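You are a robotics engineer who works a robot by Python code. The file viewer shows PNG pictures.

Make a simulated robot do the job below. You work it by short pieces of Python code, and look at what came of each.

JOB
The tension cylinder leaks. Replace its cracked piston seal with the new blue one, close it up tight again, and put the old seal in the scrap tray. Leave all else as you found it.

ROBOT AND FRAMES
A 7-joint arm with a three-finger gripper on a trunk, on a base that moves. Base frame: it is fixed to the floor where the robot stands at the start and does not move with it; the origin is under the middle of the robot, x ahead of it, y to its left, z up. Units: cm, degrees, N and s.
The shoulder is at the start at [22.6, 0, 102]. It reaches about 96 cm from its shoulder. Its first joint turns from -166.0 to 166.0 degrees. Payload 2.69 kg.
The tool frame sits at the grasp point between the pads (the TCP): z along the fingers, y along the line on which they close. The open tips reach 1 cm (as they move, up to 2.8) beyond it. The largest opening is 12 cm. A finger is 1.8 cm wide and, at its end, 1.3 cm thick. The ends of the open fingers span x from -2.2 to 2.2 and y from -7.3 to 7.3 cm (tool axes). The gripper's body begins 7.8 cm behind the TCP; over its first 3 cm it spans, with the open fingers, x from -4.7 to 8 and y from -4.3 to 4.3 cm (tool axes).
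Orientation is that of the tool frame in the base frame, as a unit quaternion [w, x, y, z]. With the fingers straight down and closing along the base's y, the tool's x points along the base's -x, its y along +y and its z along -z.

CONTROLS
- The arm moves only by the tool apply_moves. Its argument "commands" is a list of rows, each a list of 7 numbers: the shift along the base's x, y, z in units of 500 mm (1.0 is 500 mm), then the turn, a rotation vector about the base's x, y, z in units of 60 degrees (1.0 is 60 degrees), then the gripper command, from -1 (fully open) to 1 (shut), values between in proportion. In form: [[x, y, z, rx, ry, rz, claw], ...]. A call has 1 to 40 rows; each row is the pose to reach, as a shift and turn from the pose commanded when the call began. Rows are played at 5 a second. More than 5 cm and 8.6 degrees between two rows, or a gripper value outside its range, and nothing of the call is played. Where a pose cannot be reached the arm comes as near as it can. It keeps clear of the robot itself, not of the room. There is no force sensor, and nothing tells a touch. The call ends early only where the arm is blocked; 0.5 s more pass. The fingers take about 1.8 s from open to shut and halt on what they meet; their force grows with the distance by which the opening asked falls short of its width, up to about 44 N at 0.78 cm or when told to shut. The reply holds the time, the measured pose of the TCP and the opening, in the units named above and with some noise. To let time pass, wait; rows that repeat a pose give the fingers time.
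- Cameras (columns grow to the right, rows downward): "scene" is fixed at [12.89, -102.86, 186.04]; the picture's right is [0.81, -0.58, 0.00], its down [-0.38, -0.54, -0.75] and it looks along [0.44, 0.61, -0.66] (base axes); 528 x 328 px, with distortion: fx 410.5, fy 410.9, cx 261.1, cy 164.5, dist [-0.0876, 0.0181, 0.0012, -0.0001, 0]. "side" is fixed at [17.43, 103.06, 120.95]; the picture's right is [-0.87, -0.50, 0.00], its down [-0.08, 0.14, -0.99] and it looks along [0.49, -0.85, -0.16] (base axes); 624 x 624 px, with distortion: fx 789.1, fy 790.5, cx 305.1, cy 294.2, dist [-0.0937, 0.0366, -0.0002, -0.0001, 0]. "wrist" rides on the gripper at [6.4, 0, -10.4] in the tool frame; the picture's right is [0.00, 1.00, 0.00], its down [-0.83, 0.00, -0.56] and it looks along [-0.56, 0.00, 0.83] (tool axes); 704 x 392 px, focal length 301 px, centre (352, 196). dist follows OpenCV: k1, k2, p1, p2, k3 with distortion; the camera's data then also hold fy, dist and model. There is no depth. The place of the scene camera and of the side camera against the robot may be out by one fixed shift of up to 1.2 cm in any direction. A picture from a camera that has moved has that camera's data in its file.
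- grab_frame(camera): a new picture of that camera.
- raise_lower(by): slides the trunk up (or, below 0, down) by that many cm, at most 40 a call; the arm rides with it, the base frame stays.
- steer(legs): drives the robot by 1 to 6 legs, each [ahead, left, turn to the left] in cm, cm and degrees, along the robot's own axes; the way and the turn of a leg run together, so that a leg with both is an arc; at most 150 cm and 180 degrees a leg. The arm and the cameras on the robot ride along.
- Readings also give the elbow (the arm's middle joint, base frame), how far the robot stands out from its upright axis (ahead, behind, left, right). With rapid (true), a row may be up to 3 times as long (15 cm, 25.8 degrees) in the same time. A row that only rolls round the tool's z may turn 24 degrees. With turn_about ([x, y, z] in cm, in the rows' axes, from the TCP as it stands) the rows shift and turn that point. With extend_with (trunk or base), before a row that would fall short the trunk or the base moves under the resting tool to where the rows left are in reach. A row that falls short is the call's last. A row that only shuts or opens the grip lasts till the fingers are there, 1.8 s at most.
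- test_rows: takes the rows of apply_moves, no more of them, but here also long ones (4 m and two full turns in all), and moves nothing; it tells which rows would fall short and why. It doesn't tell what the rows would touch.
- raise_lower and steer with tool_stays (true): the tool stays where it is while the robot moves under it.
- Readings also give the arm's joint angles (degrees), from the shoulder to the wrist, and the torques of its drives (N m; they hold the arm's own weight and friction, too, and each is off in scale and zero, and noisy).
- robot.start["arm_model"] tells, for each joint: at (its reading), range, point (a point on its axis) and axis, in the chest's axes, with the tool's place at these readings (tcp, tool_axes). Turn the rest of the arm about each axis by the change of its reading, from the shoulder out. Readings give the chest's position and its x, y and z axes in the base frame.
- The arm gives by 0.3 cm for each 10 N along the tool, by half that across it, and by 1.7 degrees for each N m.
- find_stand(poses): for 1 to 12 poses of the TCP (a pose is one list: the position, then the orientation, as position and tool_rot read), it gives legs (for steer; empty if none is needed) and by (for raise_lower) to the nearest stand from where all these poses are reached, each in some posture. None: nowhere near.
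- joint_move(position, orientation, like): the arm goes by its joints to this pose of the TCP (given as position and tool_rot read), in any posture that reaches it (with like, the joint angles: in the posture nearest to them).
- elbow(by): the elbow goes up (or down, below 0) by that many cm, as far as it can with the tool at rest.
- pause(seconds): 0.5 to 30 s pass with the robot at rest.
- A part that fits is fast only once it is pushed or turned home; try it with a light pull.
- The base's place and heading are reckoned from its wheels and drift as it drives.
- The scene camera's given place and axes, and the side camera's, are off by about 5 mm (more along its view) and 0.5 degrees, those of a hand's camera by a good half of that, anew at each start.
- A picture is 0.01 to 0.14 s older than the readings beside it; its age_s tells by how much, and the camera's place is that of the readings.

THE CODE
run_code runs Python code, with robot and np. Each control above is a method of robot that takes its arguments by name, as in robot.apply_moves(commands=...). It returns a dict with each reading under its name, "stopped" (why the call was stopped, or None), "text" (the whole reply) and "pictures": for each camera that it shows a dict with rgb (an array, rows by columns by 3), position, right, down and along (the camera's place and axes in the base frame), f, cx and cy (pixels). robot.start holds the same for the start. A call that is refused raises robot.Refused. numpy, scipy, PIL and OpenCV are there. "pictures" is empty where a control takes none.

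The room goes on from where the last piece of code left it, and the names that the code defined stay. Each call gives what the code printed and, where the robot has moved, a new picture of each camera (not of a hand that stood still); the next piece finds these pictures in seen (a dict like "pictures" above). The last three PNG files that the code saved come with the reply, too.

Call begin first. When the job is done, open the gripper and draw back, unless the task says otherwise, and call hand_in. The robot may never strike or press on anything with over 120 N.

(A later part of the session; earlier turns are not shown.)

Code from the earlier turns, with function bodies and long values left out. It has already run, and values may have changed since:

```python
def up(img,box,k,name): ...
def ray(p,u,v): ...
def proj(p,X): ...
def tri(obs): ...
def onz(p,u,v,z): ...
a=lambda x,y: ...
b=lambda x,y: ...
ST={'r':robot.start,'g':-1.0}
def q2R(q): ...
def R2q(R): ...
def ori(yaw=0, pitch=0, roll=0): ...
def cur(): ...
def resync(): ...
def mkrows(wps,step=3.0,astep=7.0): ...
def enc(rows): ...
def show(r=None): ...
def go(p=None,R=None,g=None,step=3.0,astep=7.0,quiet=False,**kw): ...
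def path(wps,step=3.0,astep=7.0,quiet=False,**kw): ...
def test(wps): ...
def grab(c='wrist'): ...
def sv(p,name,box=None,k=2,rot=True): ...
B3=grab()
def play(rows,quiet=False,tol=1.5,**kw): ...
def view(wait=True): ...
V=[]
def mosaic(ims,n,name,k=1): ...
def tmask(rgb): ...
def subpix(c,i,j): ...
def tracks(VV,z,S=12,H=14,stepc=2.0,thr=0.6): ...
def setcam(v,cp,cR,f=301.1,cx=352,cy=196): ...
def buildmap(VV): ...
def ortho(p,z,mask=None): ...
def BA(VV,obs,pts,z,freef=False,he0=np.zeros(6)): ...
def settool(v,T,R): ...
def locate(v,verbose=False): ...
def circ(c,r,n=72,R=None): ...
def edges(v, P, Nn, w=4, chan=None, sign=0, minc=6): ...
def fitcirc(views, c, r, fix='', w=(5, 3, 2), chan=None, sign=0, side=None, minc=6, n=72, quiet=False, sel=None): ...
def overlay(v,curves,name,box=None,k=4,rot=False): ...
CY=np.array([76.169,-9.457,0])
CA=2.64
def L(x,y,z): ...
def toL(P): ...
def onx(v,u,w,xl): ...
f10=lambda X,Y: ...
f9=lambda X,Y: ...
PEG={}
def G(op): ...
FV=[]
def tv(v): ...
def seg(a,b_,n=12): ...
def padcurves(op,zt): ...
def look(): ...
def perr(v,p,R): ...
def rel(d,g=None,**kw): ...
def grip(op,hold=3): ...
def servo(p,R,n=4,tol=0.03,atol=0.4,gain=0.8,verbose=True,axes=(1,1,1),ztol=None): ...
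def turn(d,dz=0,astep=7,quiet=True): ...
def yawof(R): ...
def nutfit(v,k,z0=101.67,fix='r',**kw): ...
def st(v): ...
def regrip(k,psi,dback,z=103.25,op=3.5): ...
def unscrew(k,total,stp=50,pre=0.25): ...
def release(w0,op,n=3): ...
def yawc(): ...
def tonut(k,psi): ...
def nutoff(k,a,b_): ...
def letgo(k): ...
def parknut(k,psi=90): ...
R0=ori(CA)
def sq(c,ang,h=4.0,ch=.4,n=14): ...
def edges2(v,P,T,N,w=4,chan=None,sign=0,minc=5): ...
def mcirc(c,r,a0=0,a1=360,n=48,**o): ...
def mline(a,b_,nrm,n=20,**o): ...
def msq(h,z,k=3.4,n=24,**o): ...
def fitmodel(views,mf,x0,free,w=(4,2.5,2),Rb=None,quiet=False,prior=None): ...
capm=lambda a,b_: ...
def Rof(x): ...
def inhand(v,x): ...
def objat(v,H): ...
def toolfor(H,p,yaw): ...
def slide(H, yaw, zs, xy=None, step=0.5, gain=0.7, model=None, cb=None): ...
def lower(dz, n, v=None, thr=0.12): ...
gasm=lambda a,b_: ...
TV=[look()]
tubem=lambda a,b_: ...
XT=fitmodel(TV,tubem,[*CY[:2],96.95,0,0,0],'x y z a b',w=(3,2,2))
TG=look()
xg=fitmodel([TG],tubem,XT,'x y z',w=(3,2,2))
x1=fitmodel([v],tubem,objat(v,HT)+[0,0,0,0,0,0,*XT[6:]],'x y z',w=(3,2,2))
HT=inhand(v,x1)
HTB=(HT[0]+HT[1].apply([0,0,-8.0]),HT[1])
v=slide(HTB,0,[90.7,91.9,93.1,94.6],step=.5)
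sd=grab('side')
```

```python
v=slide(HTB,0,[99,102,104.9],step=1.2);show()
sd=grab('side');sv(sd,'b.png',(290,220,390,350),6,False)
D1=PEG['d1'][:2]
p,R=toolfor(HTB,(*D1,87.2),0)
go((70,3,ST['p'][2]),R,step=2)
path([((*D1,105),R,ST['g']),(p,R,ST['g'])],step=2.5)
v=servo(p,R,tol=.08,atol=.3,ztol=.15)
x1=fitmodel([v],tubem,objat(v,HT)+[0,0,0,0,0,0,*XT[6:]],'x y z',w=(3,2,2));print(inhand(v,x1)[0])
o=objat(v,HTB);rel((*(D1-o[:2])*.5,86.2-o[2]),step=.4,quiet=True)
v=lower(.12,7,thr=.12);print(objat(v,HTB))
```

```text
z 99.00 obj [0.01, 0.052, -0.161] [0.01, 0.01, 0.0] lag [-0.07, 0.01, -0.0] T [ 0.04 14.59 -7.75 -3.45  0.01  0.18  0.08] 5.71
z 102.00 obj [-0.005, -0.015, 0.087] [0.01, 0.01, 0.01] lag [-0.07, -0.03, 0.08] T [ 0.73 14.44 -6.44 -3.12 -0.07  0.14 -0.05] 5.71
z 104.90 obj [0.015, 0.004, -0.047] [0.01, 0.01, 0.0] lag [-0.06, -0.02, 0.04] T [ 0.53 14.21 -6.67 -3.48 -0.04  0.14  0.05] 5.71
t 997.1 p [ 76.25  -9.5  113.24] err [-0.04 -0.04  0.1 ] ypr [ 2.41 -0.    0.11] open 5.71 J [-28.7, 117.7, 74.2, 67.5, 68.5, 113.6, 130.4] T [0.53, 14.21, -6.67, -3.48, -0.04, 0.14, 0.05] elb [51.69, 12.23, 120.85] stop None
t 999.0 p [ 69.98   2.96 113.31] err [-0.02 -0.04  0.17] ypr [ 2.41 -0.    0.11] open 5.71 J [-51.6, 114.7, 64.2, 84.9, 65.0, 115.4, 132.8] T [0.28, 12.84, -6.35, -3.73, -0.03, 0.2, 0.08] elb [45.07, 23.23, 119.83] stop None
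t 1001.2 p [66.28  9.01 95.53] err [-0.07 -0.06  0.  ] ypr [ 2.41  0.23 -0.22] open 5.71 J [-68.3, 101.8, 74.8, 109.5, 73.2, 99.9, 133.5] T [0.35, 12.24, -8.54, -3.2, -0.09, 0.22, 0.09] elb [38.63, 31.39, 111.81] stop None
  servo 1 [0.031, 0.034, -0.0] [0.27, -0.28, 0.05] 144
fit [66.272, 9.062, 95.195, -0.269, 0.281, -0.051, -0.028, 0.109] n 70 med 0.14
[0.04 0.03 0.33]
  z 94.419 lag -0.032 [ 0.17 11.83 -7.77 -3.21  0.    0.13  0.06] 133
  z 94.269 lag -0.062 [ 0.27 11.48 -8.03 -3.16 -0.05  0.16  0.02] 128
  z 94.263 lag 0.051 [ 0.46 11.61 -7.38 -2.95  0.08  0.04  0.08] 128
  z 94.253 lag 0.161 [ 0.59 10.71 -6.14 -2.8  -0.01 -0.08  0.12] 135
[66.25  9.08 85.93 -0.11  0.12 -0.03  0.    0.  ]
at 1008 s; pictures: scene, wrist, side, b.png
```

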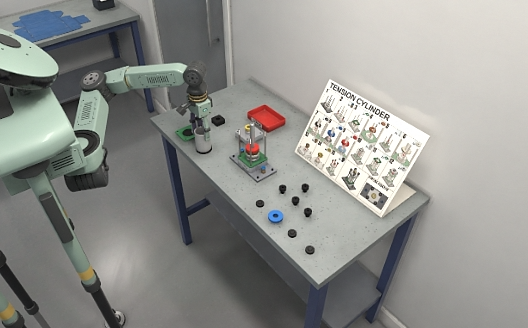

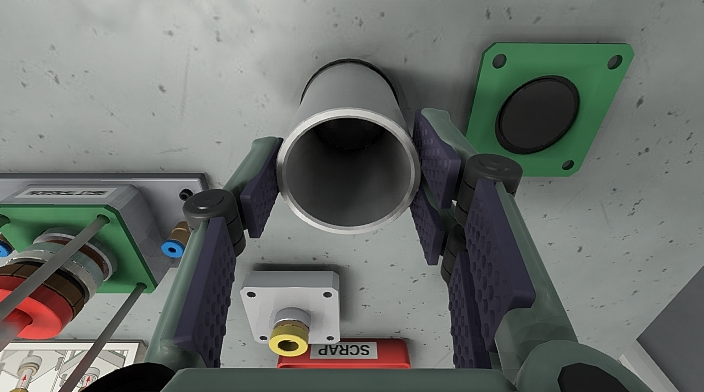

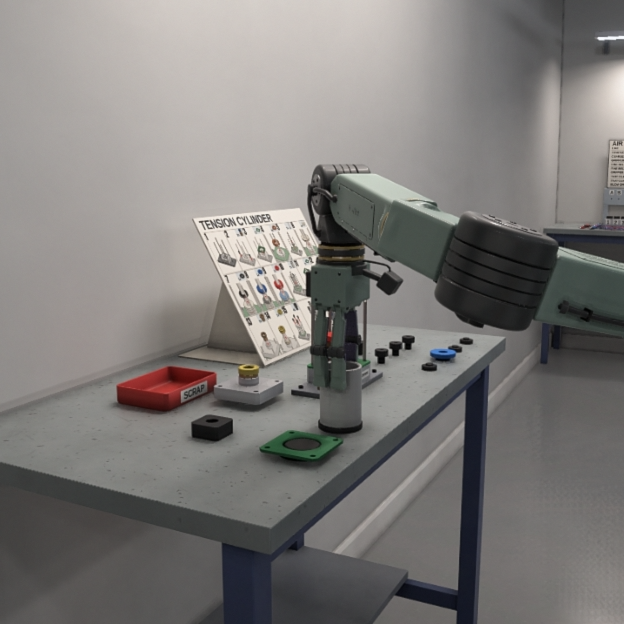

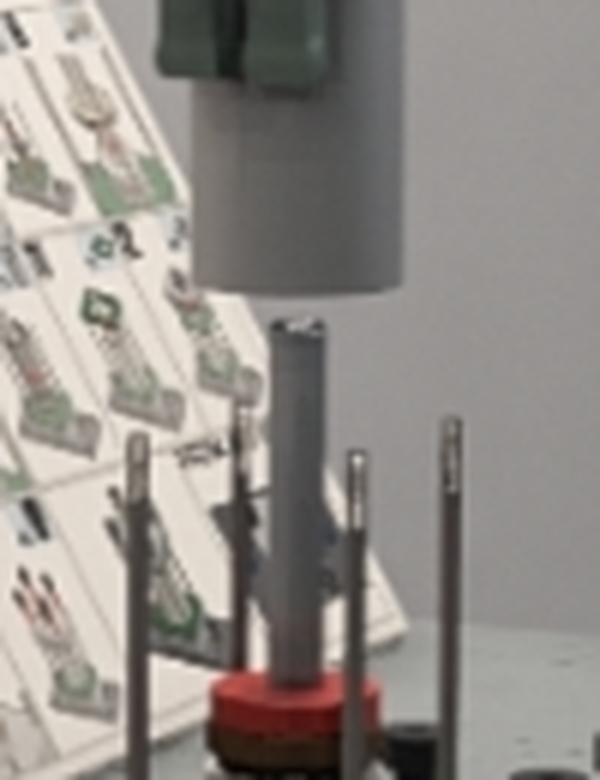

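```python
rel((0,0,.14),quiet=True);release(5.9,7.2);rel((0,0,5),step=1,quiet=True);v=look()
XTUBE=fitmodel([v],tubem,[66.25,9.08,93.92,0,0,0,*XT[6:]],'x y',w=(3,2,2))
W_=[((66,6,105),R0,-1),((66,-9.9,104),ori(CA,20),-1),((67,-9.9,93),ori(CA,45),-1)]
test(W_)
path(W_,step=2.5);PV=[look()]
overlay(PV[0],[],'a.png',(260,80,440,370),5,True)
```

```text
fit [66.325, 9.097, 93.92, 0.0, 0.0, 0.0, -0.028, 0.109] n 72 med 0.12
every row is in reach
t 1015.4 p [67.13 -9.95 93.14] err [ 0.13 -0.05  0.14] ypr [  2.5  -44.92  -0.04] open 12.0 J [-52.3, 106.4, 82.7, 141.5, 119.2, 85.1, 82.9] T [0.12, 8.97, -7.06, -3.9, 0.94, 0.36, 0.1] elb [46.29, 25.29, 113.99] stop None
at 1016 s; pictures: scene, wrist, side, a.png
```

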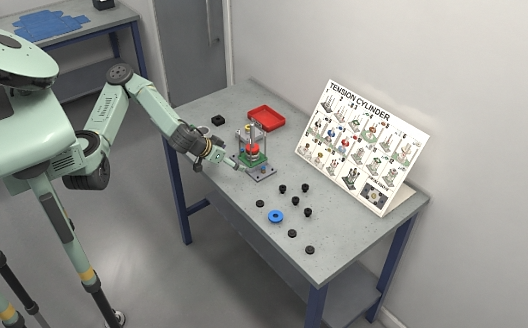

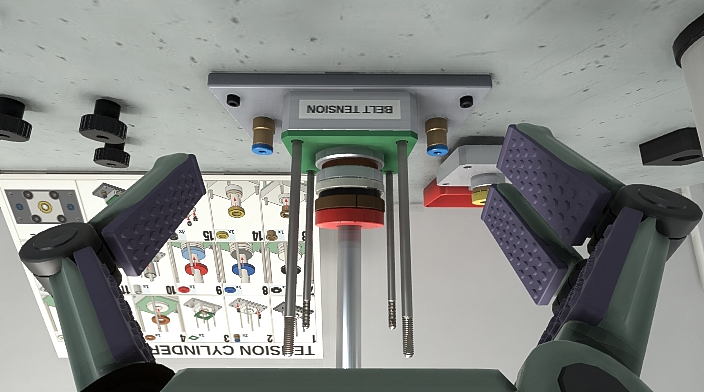

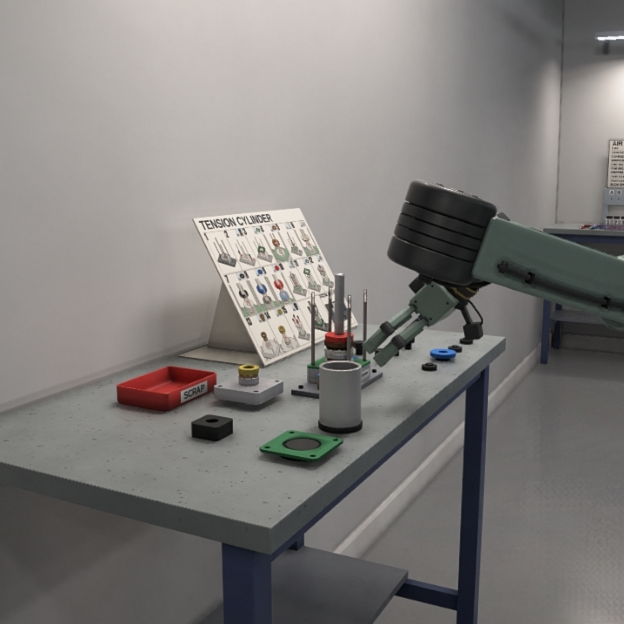

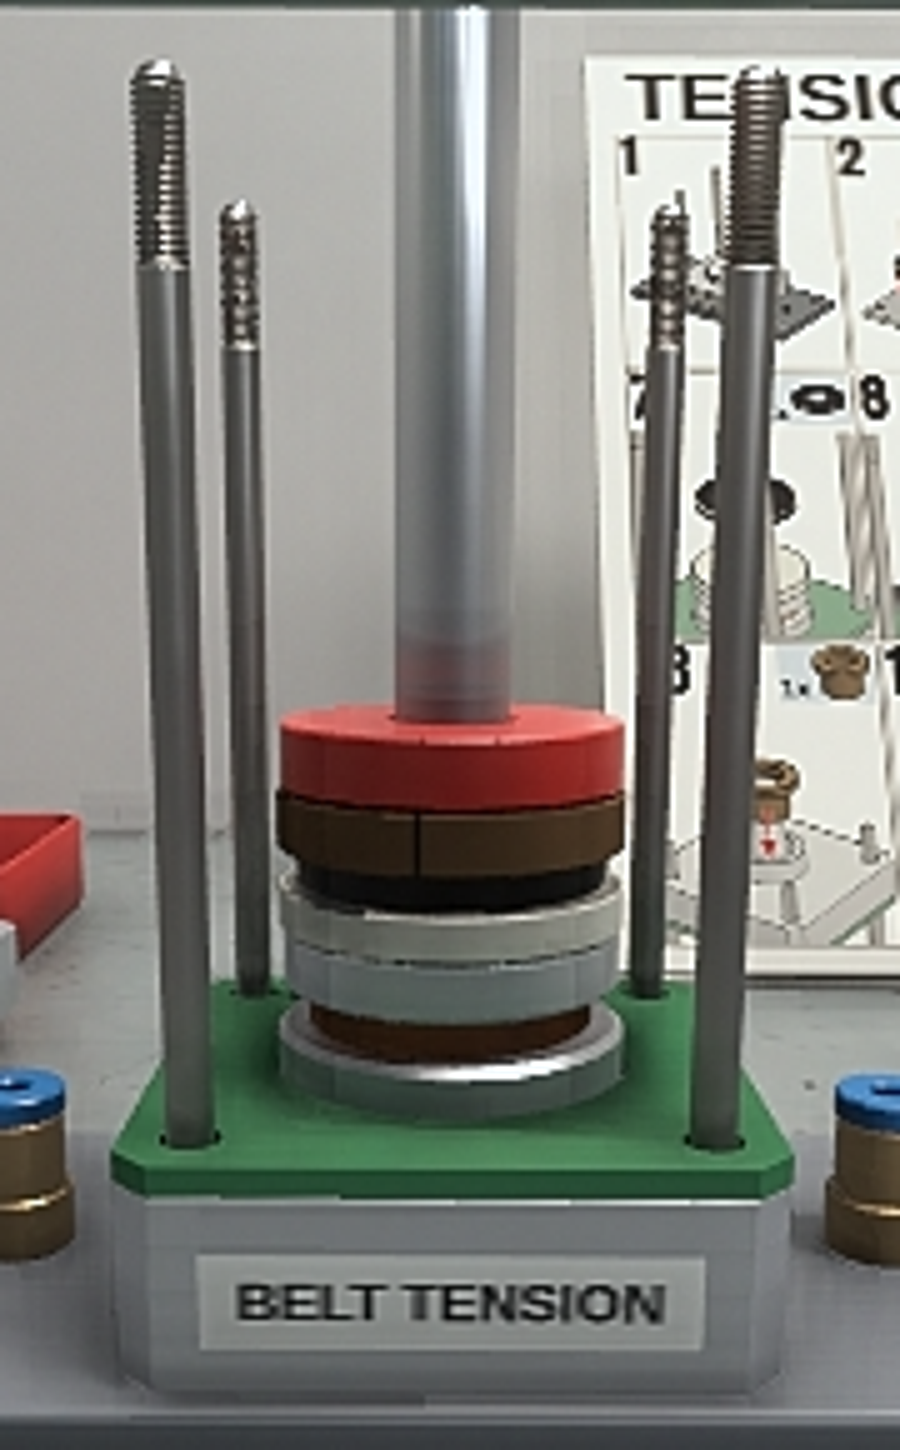

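```python
fp=lambda X,Y:(PV[0],440-X/5-.5,370-Y/5-.5)
for n,p,xl in [('redT',(452,745),-2.35),('redB',(452,810),-2.35),('sealB',(452,877),-2.4),('blackB',(452,912),-2.15),('whiteB',(452,964),-2.4),('pistB',(452,1023),-2.35),('bumpB',(452,1066),-2.0),('spigB',(452,1118),-2.45),('tieTop',(156,60),-3.2),
   ('redL',(280,750),0),('redR',(624,750),0),('sealL',(276,820),0),('sealR',(627,820),0),('blkL',(298,870),0),('blkR',(607,870),0),('whL',(279,900),0),('whR',(626,900),0),('pisL',(287,960),0),('pisR',(618,960),0),('tieL',(148,600),-3.2),('tieR',(199,600),-3.2)]: print(n,onx(*fp(*p),xl))
sv(FV[3]['side'],'a.png',(250,170,340,325),9,False)
overlay(tv(FV[3]),[seg((.9,-y,2.7),(.9,-y,-4),68) for y in (2.4,3.4,3.7,4.0,4.25)]+[seg((2.2,y,2.7),(2.2,y,-4),68) for y in (2.4,3.4,3.7,4.0,4.25)]+[seg((.9,-2.4,z),(.9,-4.8,z),25) for z in (2.7,1.7,.7,-.3,-1.3,-2.3)]+[seg((2.2,2.4,z),(2.2,4.8,z),25) for z in (2.7,1.7,.7,-.3,-1.3,-2.3)],'b.png',(180,95,520,270),5)
```

```text
redT [-2.35  0.02 93.77]
redB [-2.35  0.02 92.97]
sealB [-2.4   0.01 92.14]
blackB [-2.15  0.01 91.64]
whiteB [-2.4   0.01 91.03]
pistB [-2.35  0.   90.25]
bumpB [-2.   -0.   89.56]
spigB [-2.45 -0.01 89.02]
tieTop [ -3.2    3.21 101.15]
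redL [ 0.    2.37 93.4 ]
redR [ 0.   -2.35 93.43]
sealL [ 0.    2.44 92.43]
sealR [ 0.   -2.42 92.45]
blkL [ 0.    2.15 91.72]
blkR [ 0.   -2.16 91.74]
whL [ 0.    2.42 91.29]
whR [ 0.   -2.44 91.32]
pisL [ 0.    2.32 90.42]
pisR [ 0.   -2.35 90.45]
tieL [-3.2   3.49 95.51]
tieR [-3.2   2.91 95.51]
at 1016 s; pictures: a.png, b.png
```

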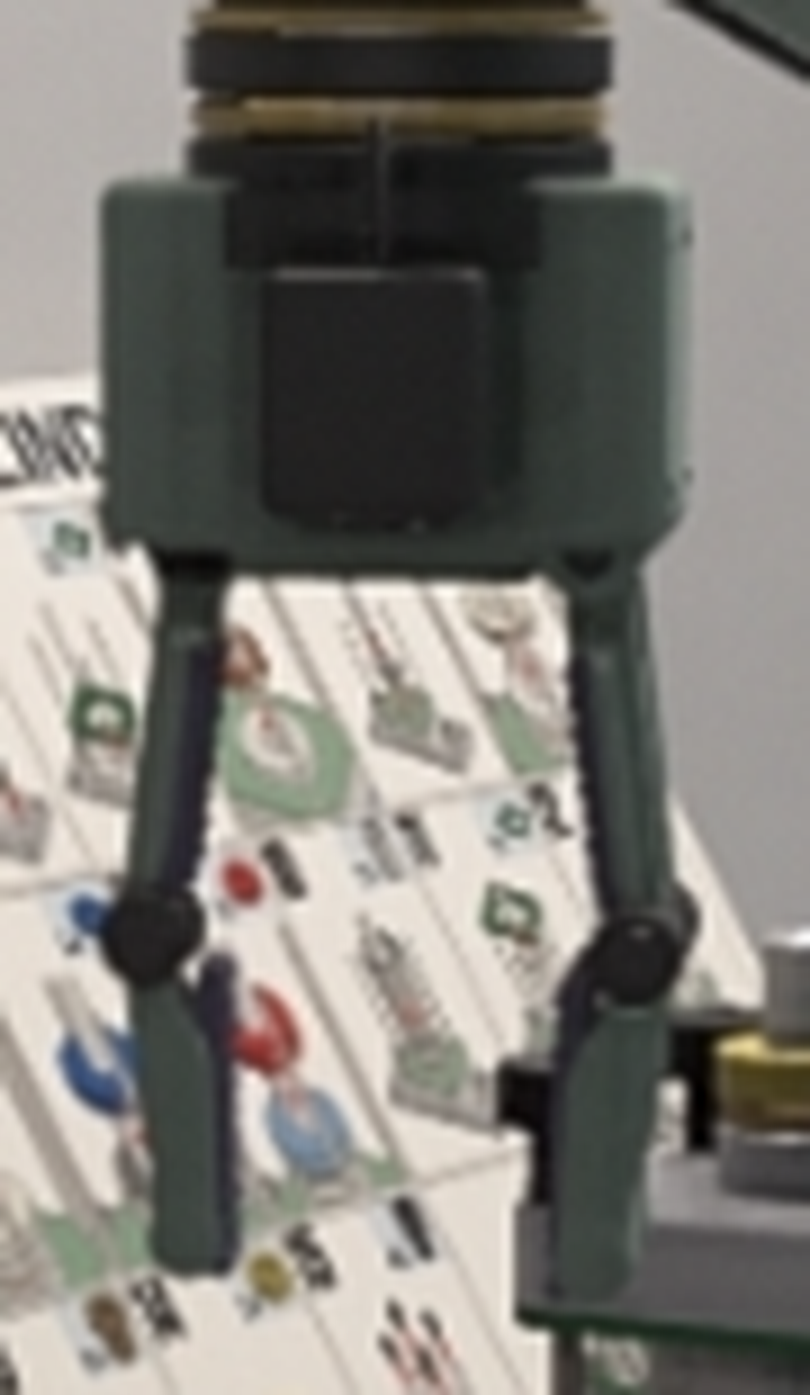

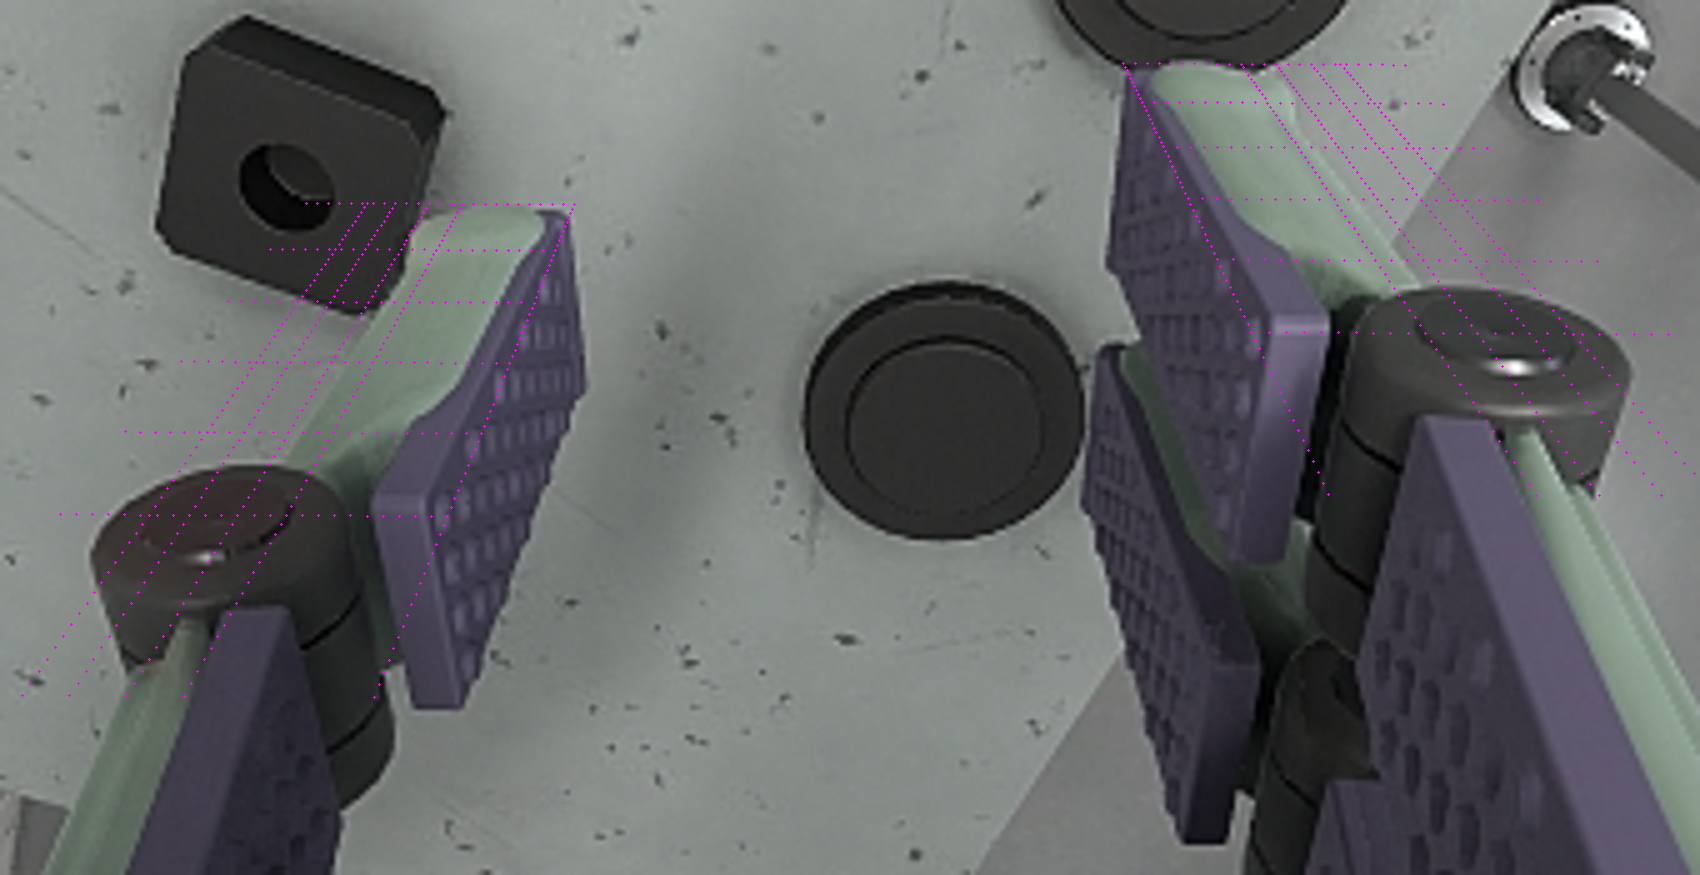

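```python
path([((66,-9.9,104),ori(CA,20),G(5.7)),((70,-9.6,109),R0,G(5.7)),((*CY[:2],108),R0,G(5.7))],step=2.5,quiet=True)
RV=[look()];go(R=ori(92.64),quiet=True);RV.append(look());go(R=R0,quiet=True)
go((*CY[:2],104.5),R0,quiet=True);v=servo((*CY[:2],104.5),R0,tol=.05,atol=.25);RV.append(v)
REDC=[1,-.5,-.5]
redm=lambda a,b_:[mcirc((0,0,0),2.36+a,n=72,side='far',chan=REDC,sign=-1)]
XR=fitmodel(RV+PV,redm,[*CY[:2],93.77,0,0,0],'x y z a',w=(3,2,2))
overlay(v,fitmodel.curves,'a.png',(270,20,430,200),6)
rel((0,0,-4),step=1,quiet=True);v=servo((*XR[:2],100.5),R0,tol=.06,atol=.3)
rel((0,0,-3.8),step=.8,quiet=True);v=servo((*XR[:2],96.7),R0,tol=.04,atol=.25)
v=lower(.1,9,thr=.16)
sd=grab('side');sv(sd,'b.png',(290,240,390,390),8,False)
```

```text
servo 1 [0.005, 0.016, -0.075] [0.03, -0.13, 0.07] 370
fit [76.172, -9.461, 93.833, 0.0, 0.0, 0.0, -0.004, 0.0] n 138 med 0.11
  servo 1 [0.015, -0.03, 0.08] [0.03, -0.14, 0.07] 309
  servo 1 [-0.002, -0.002, 0.065] [0.02, -0.12, 0.08] 202
  z 96.633 lag 0.098 [ 0.11 13.97 -7.67 -3.13  0.01  0.16  0.12] 200
  z 96.532 lag 0.097 [ 0.63 14.27 -7.45 -2.31 -0.02  0.06  0.15] 190
  z 96.329 lag -0.005 [-0.22 14.23 -7.8  -2.21 -0.01  0.16  0.05] 187
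  z 96.228 lag -0.007 [ 0.33 13.76 -7.85 -2.69 -0.09  0.07  0.04] 189
  z 96.126 lag -0.009 [ 0.14 14.05 -7.53 -2.81 -0.06  0.07  0.08] 190
  z 96.020 lag -0.015 [ 0.07 13.89 -7.56 -2.57  0.08  0.11  0.09] 189
  z 95.947 lag 0.013 [ 0.16 14.   -7.67 -2.73 -0.08  0.12 -0.01] 185
  z 95.946 lag 0.112 [ 0.3  12.83 -6.86 -2.53  0.08  0.18  0.08] 185
  z 95.943 lag 0.208 [ 0.24 12.88 -6.25 -2.45  0.06  0.24  0.09] 183
at 1042 s; pictures: scene, wrist, side, a.png, b.png
```

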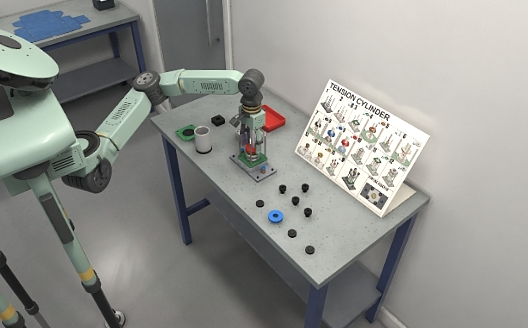

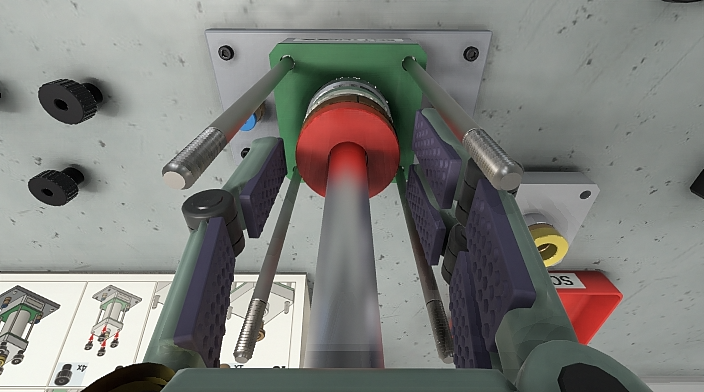

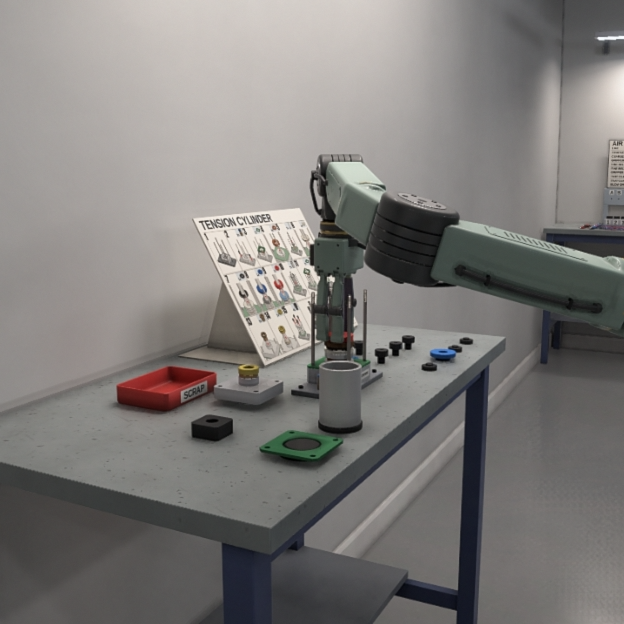

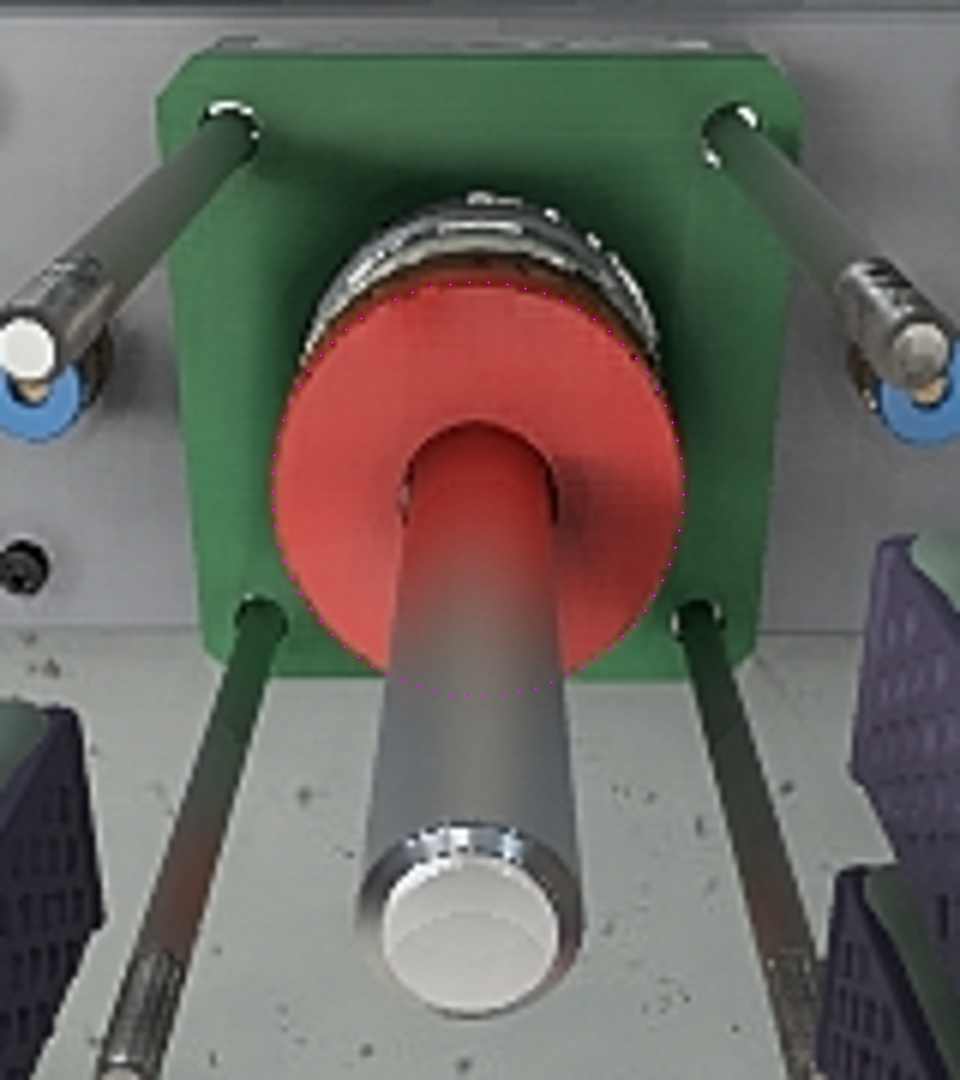

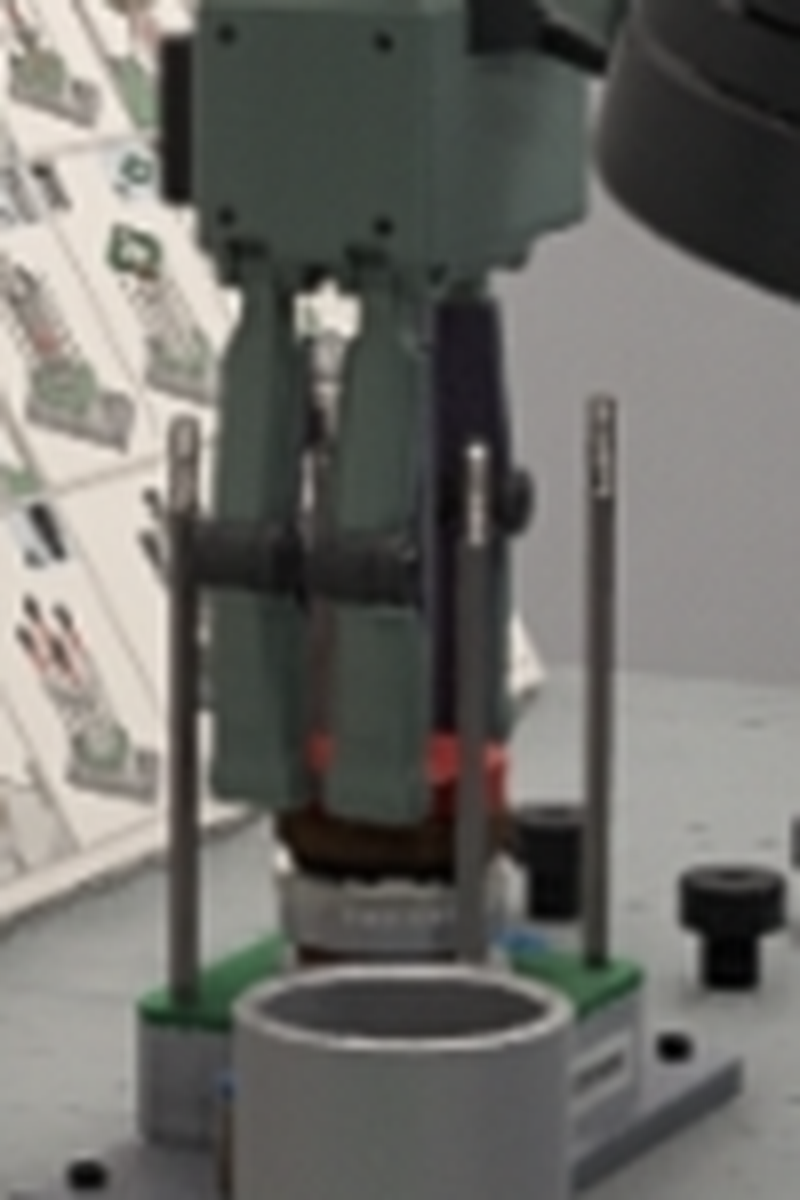

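```python
ZPALM=95.945
rel((0,0,.27),quiet=True);v=look();st(v)
print(grip(4.2,5));RG=look();st(RG)
xg=fitmodel([RG],redm,XR,'x y',w=(3,2,2));HR=inhand(RG,xg);print(HR[0])
for i in range(3):
    rel((0,0,.3),quiet=True);v=look();st(v)
x1=fitmodel([v],redm,objat(v,HR),'x y z',w=(4,2,2));print(inhand(v,x1)[0])
overlay(v,fitmodel.curves,'a.png',(260,50,440,230),6)
sd=grab('side');sv(sd,'b.png',(300,300,380,380),10,False)
```

```text
tp [76.23 -9.44 96.08] cmd [76.26 -9.41 95.92] ypr [ 2.56  0.13 -0.02] cyaw 2.7 T [ 0.13 14.71 -7.96 -2.46 -0.03  0.12  0.  ] op 5.67
4.66
tp [76.23 -9.47 96.09] cmd [76.26 -9.41 95.92] ypr [ 2.53  0.08 -0.01] cyaw 2.7 T [ 0.16 13.16 -6.58 -2.23 -0.07  0.25  0.11] op 4.66
fit [76.118, -9.449, 93.833, 0.0, 0.0, 0.0, -0.004, 0.0] n 35 med 0.42
[0.11 0.02 2.26]
tp [76.25 -9.46 96.15] cmd [76.26 -9.41 96.22] ypr [ 2.54  0.14 -0.02] cyaw 2.7 T [ 0.41 15.89 -9.09 -2.89 -0.08  0.1   0.08] op 4.66
tp [76.21 -9.41 96.49] cmd [76.26 -9.41 96.52] ypr [ 2.54  0.12 -0.03] cyaw 2.7 T [ 0.18 14.95 -9.05 -3.81 -0.07  0.06  0.07] op 4.66
tp [76.2  -9.5  96.89] cmd [76.26 -9.41 96.82] ypr [ 2.54  0.12 -0.03] cyaw 2.7 T [ 0.63 15.27 -9.03 -2.87 -0.03  0.11  0.17] op 4.66
fit [76.207, -9.474, 94.46, -0.021, 0.041, 0.004, 0.0, 0.0] n 35 med 0.18
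[-0.01  0.02  2.44]
at 1049 s; pictures: scene, wrist, side, a.png, b.png
```

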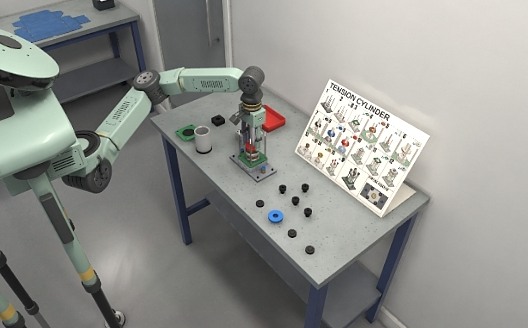

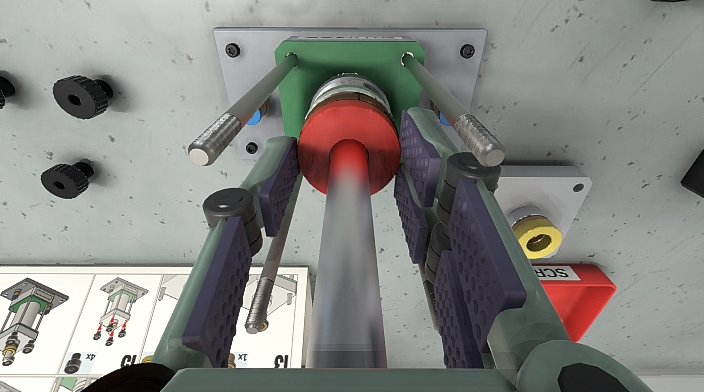

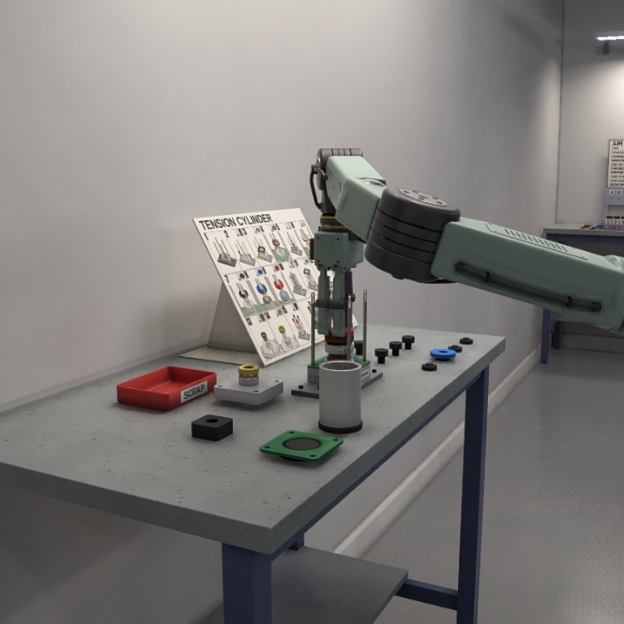

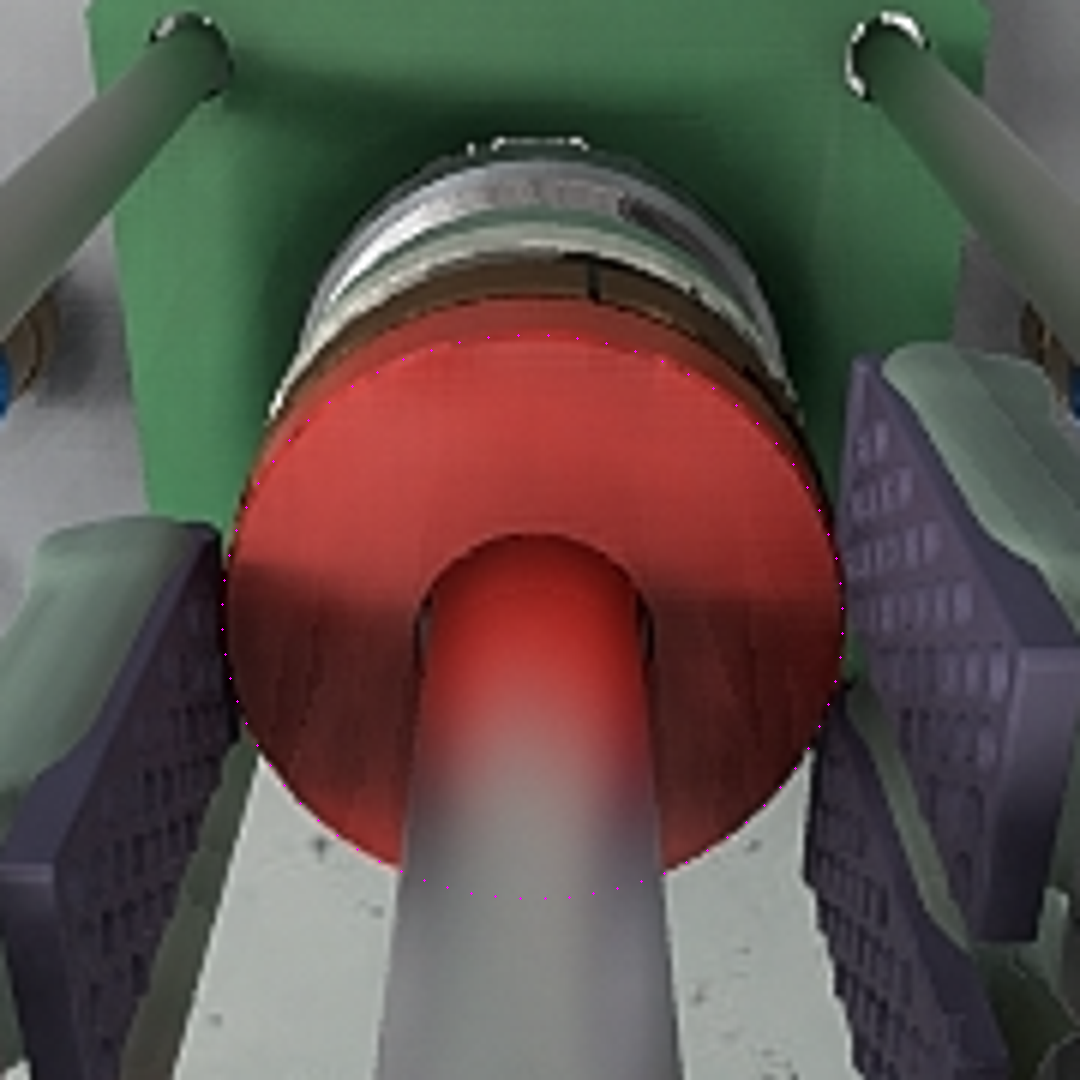

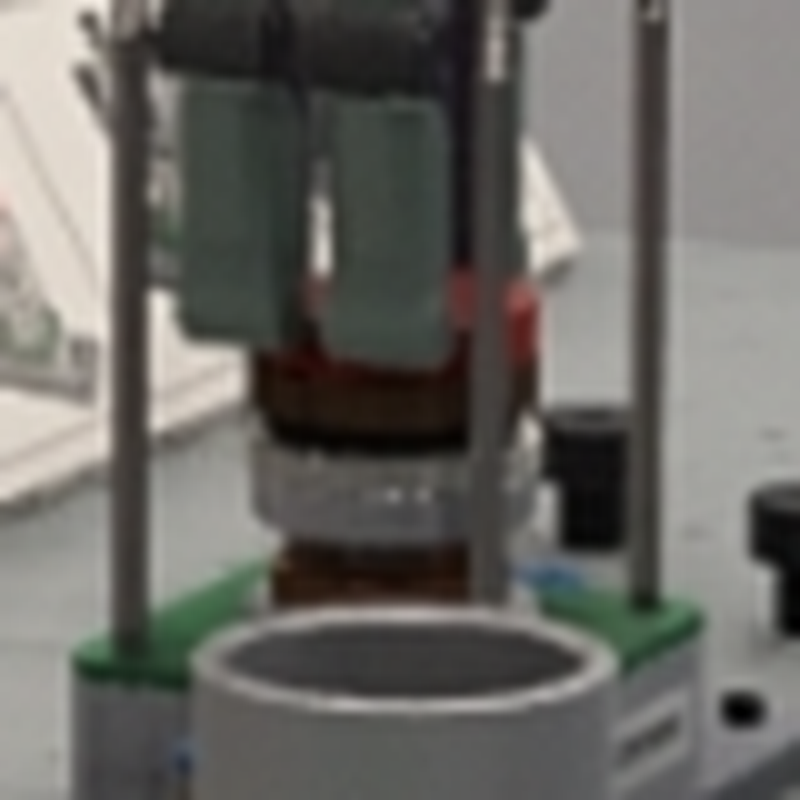

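```python
HR=inhand(v,x1);ims=[];ims2=[]
for z in (94.9,95.5,96.1,96.8):
    v=slide(HR,0,[z],step=.3)
    ims.append(overlay(grab('side'),[],None,(305,290,375,380),6));ims2.append(overlay(v,[],None,(280,40,420,220),3))
mosaic(ims,4,'a.png');mosaic(ims2,4,'b.png')
sv(grab('scene'),'c.png',(225,105,290,185),12,False)
```

```text
z 94.90 obj [0.002, 0.048, 0.047] [-0.01, 0.05, 0.01] lag [-0.07, -0.03, 0.12] T [ 0.32 15.1  -8.67 -3.53 -0.01  0.09  0.11] 4.66
z 95.50 obj [0.049, 0.07, -0.034] [-0.02, 0.04, 0.0] lag [-0.02, 0.02, 0.09] T [ 0.13 14.78 -8.95 -3.34 -0.01  0.13  0.07] 4.66
z 96.10 obj [0.038, -0.021, -0.01] [-0.01, 0.04, 0.01] lag [0.0, -0.02, 0.07] T [ 0.02 14.26 -8.83 -3.15  0.05  0.13  0.09] 4.66
z 96.80 obj [-0.005, -0.038, 0.004] [-0.02, 0.04, 0.01] lag [-0.02, -0.05, 0.06] T [ 0.45 15.35 -8.7  -2.83  0.02  0.09  0.12] 4.66
at 1056 s; pictures: scene, wrist, side, a.png, b.png, c.png
```

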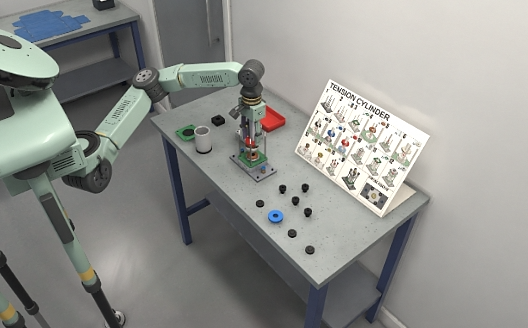

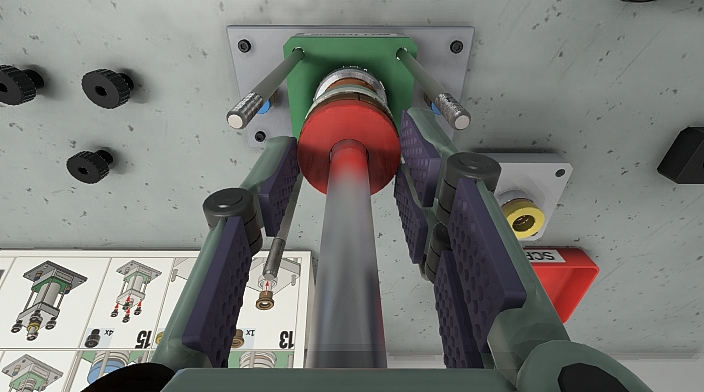

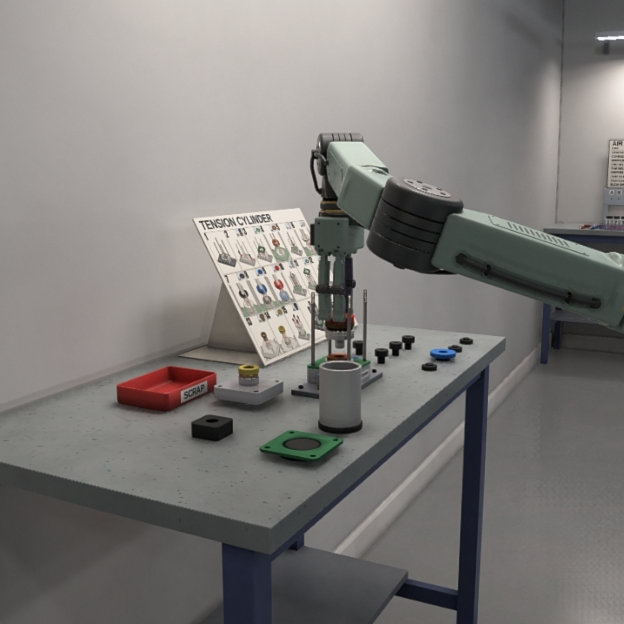

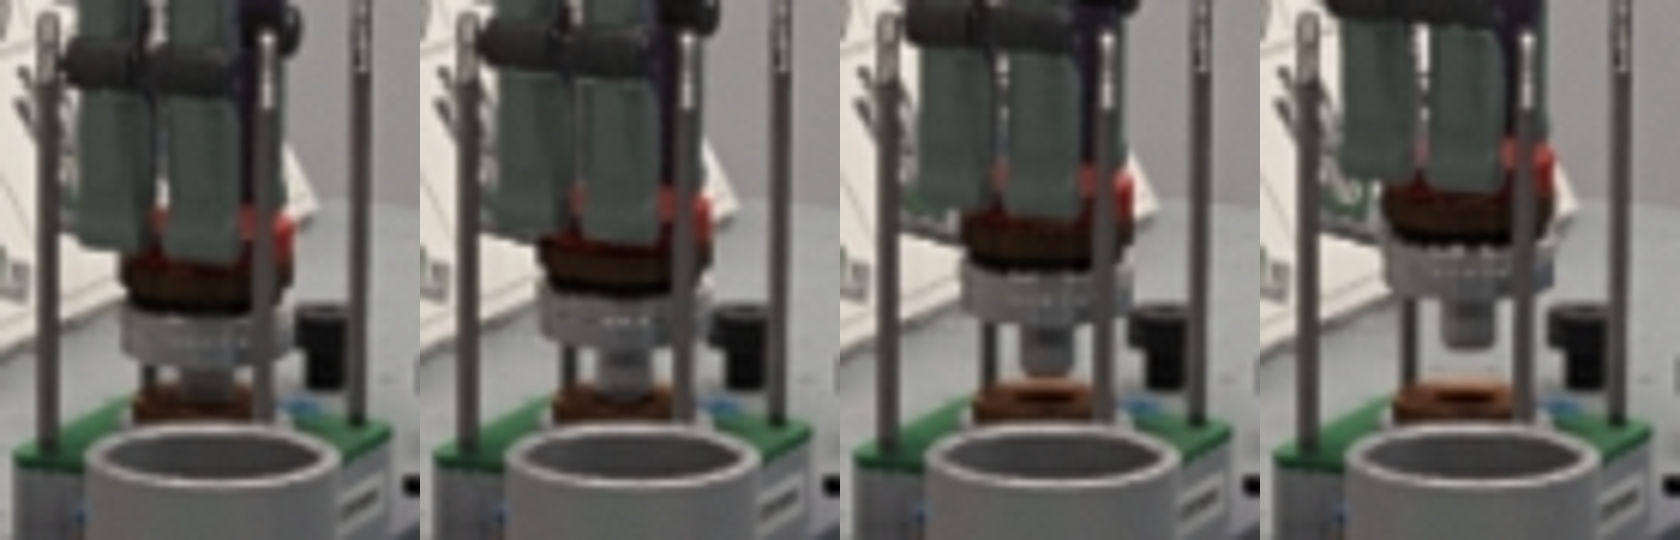

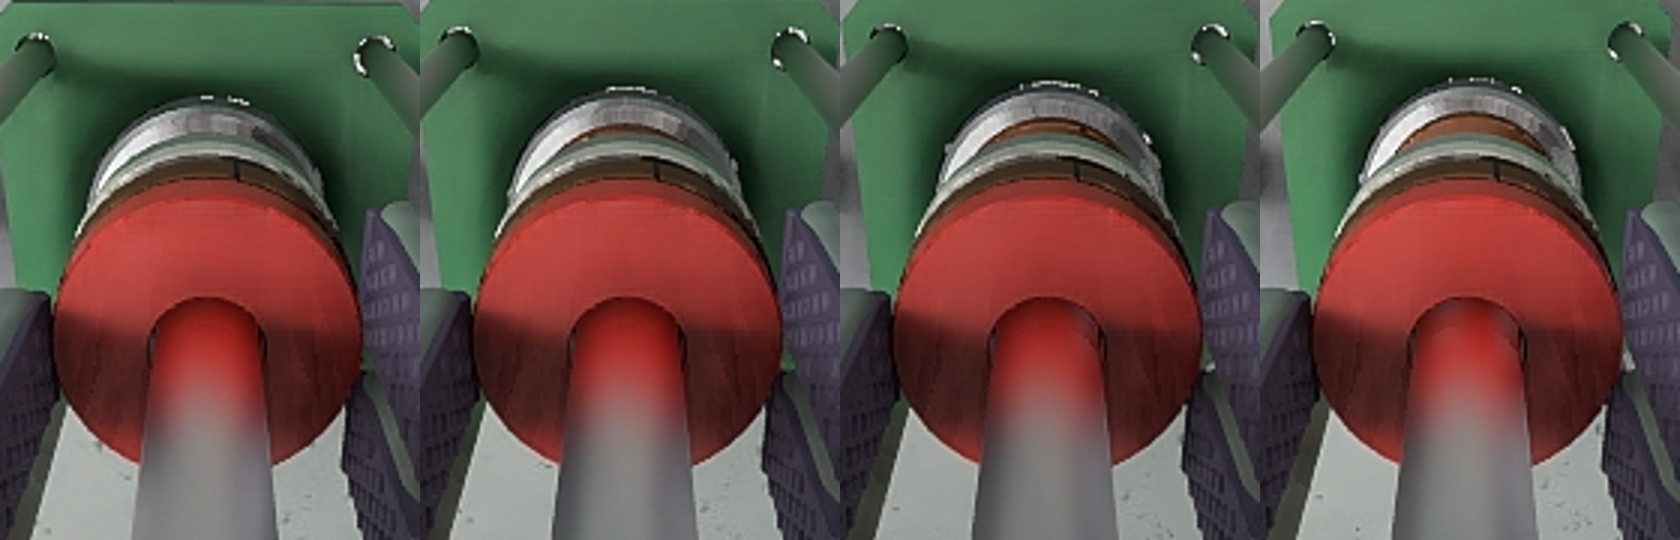

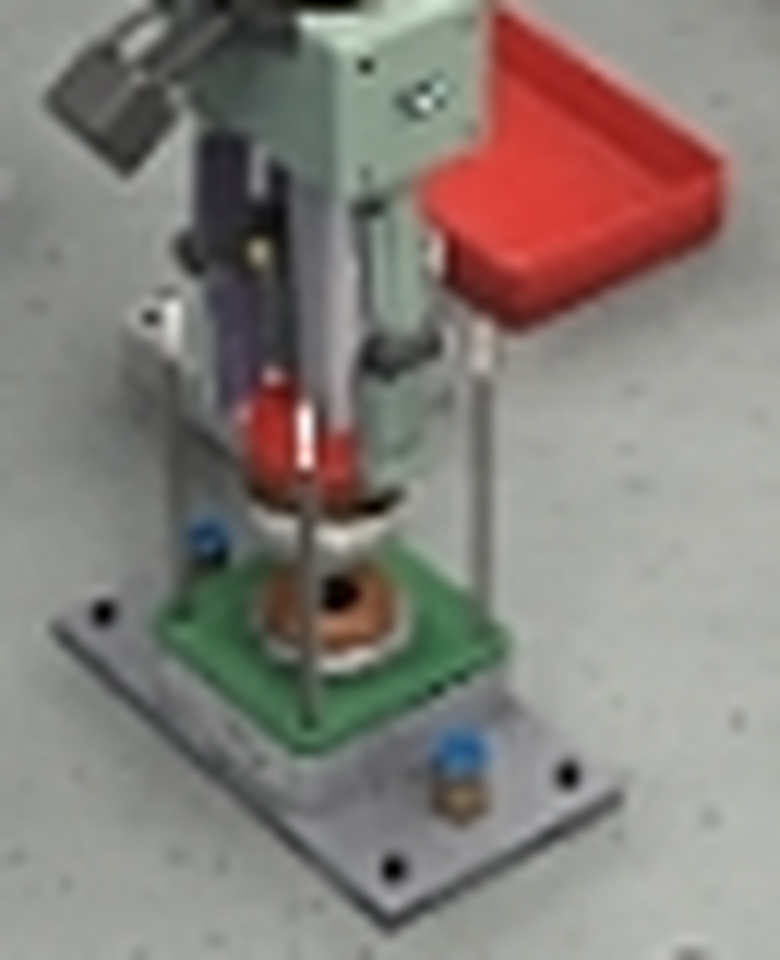

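```python
FL=[locate(FV[0]),V[19],V[21],V[18],V[17]]
c0=tri([(V[19],361,120),(V[21],284,174)])[0];print(c0)
BH=fitcirc(FL,c0,.95,w=(3,2,2),side='near',sign=1,minc=2)
BH2=fitcirc(FL,c0,.95,w=(3,2,2),sign=1,minc=1.5)
overlay(V[19],[circ(BH2[:3],BH2[3],36)]+[circ(BH2[:3]-[0,0,d],BH2[3],60) for d in (1.8,)],'a.png',(320,70,400,160),10)
sd=grab('side');sv(sd,'b.png',(310,305,370,370),16,False)
sv(B3,'c.png',(190,190,280,315),10)
```

```text
[79.76 20.72 87.01]
[79.757, 20.716, 87.124, 0.886] n 173 med 0.12
[79.759, 20.716, 87.106, 0.882] n 360 med 0.11
at 1056 s; pictures: a.png, b.png, c.png
```

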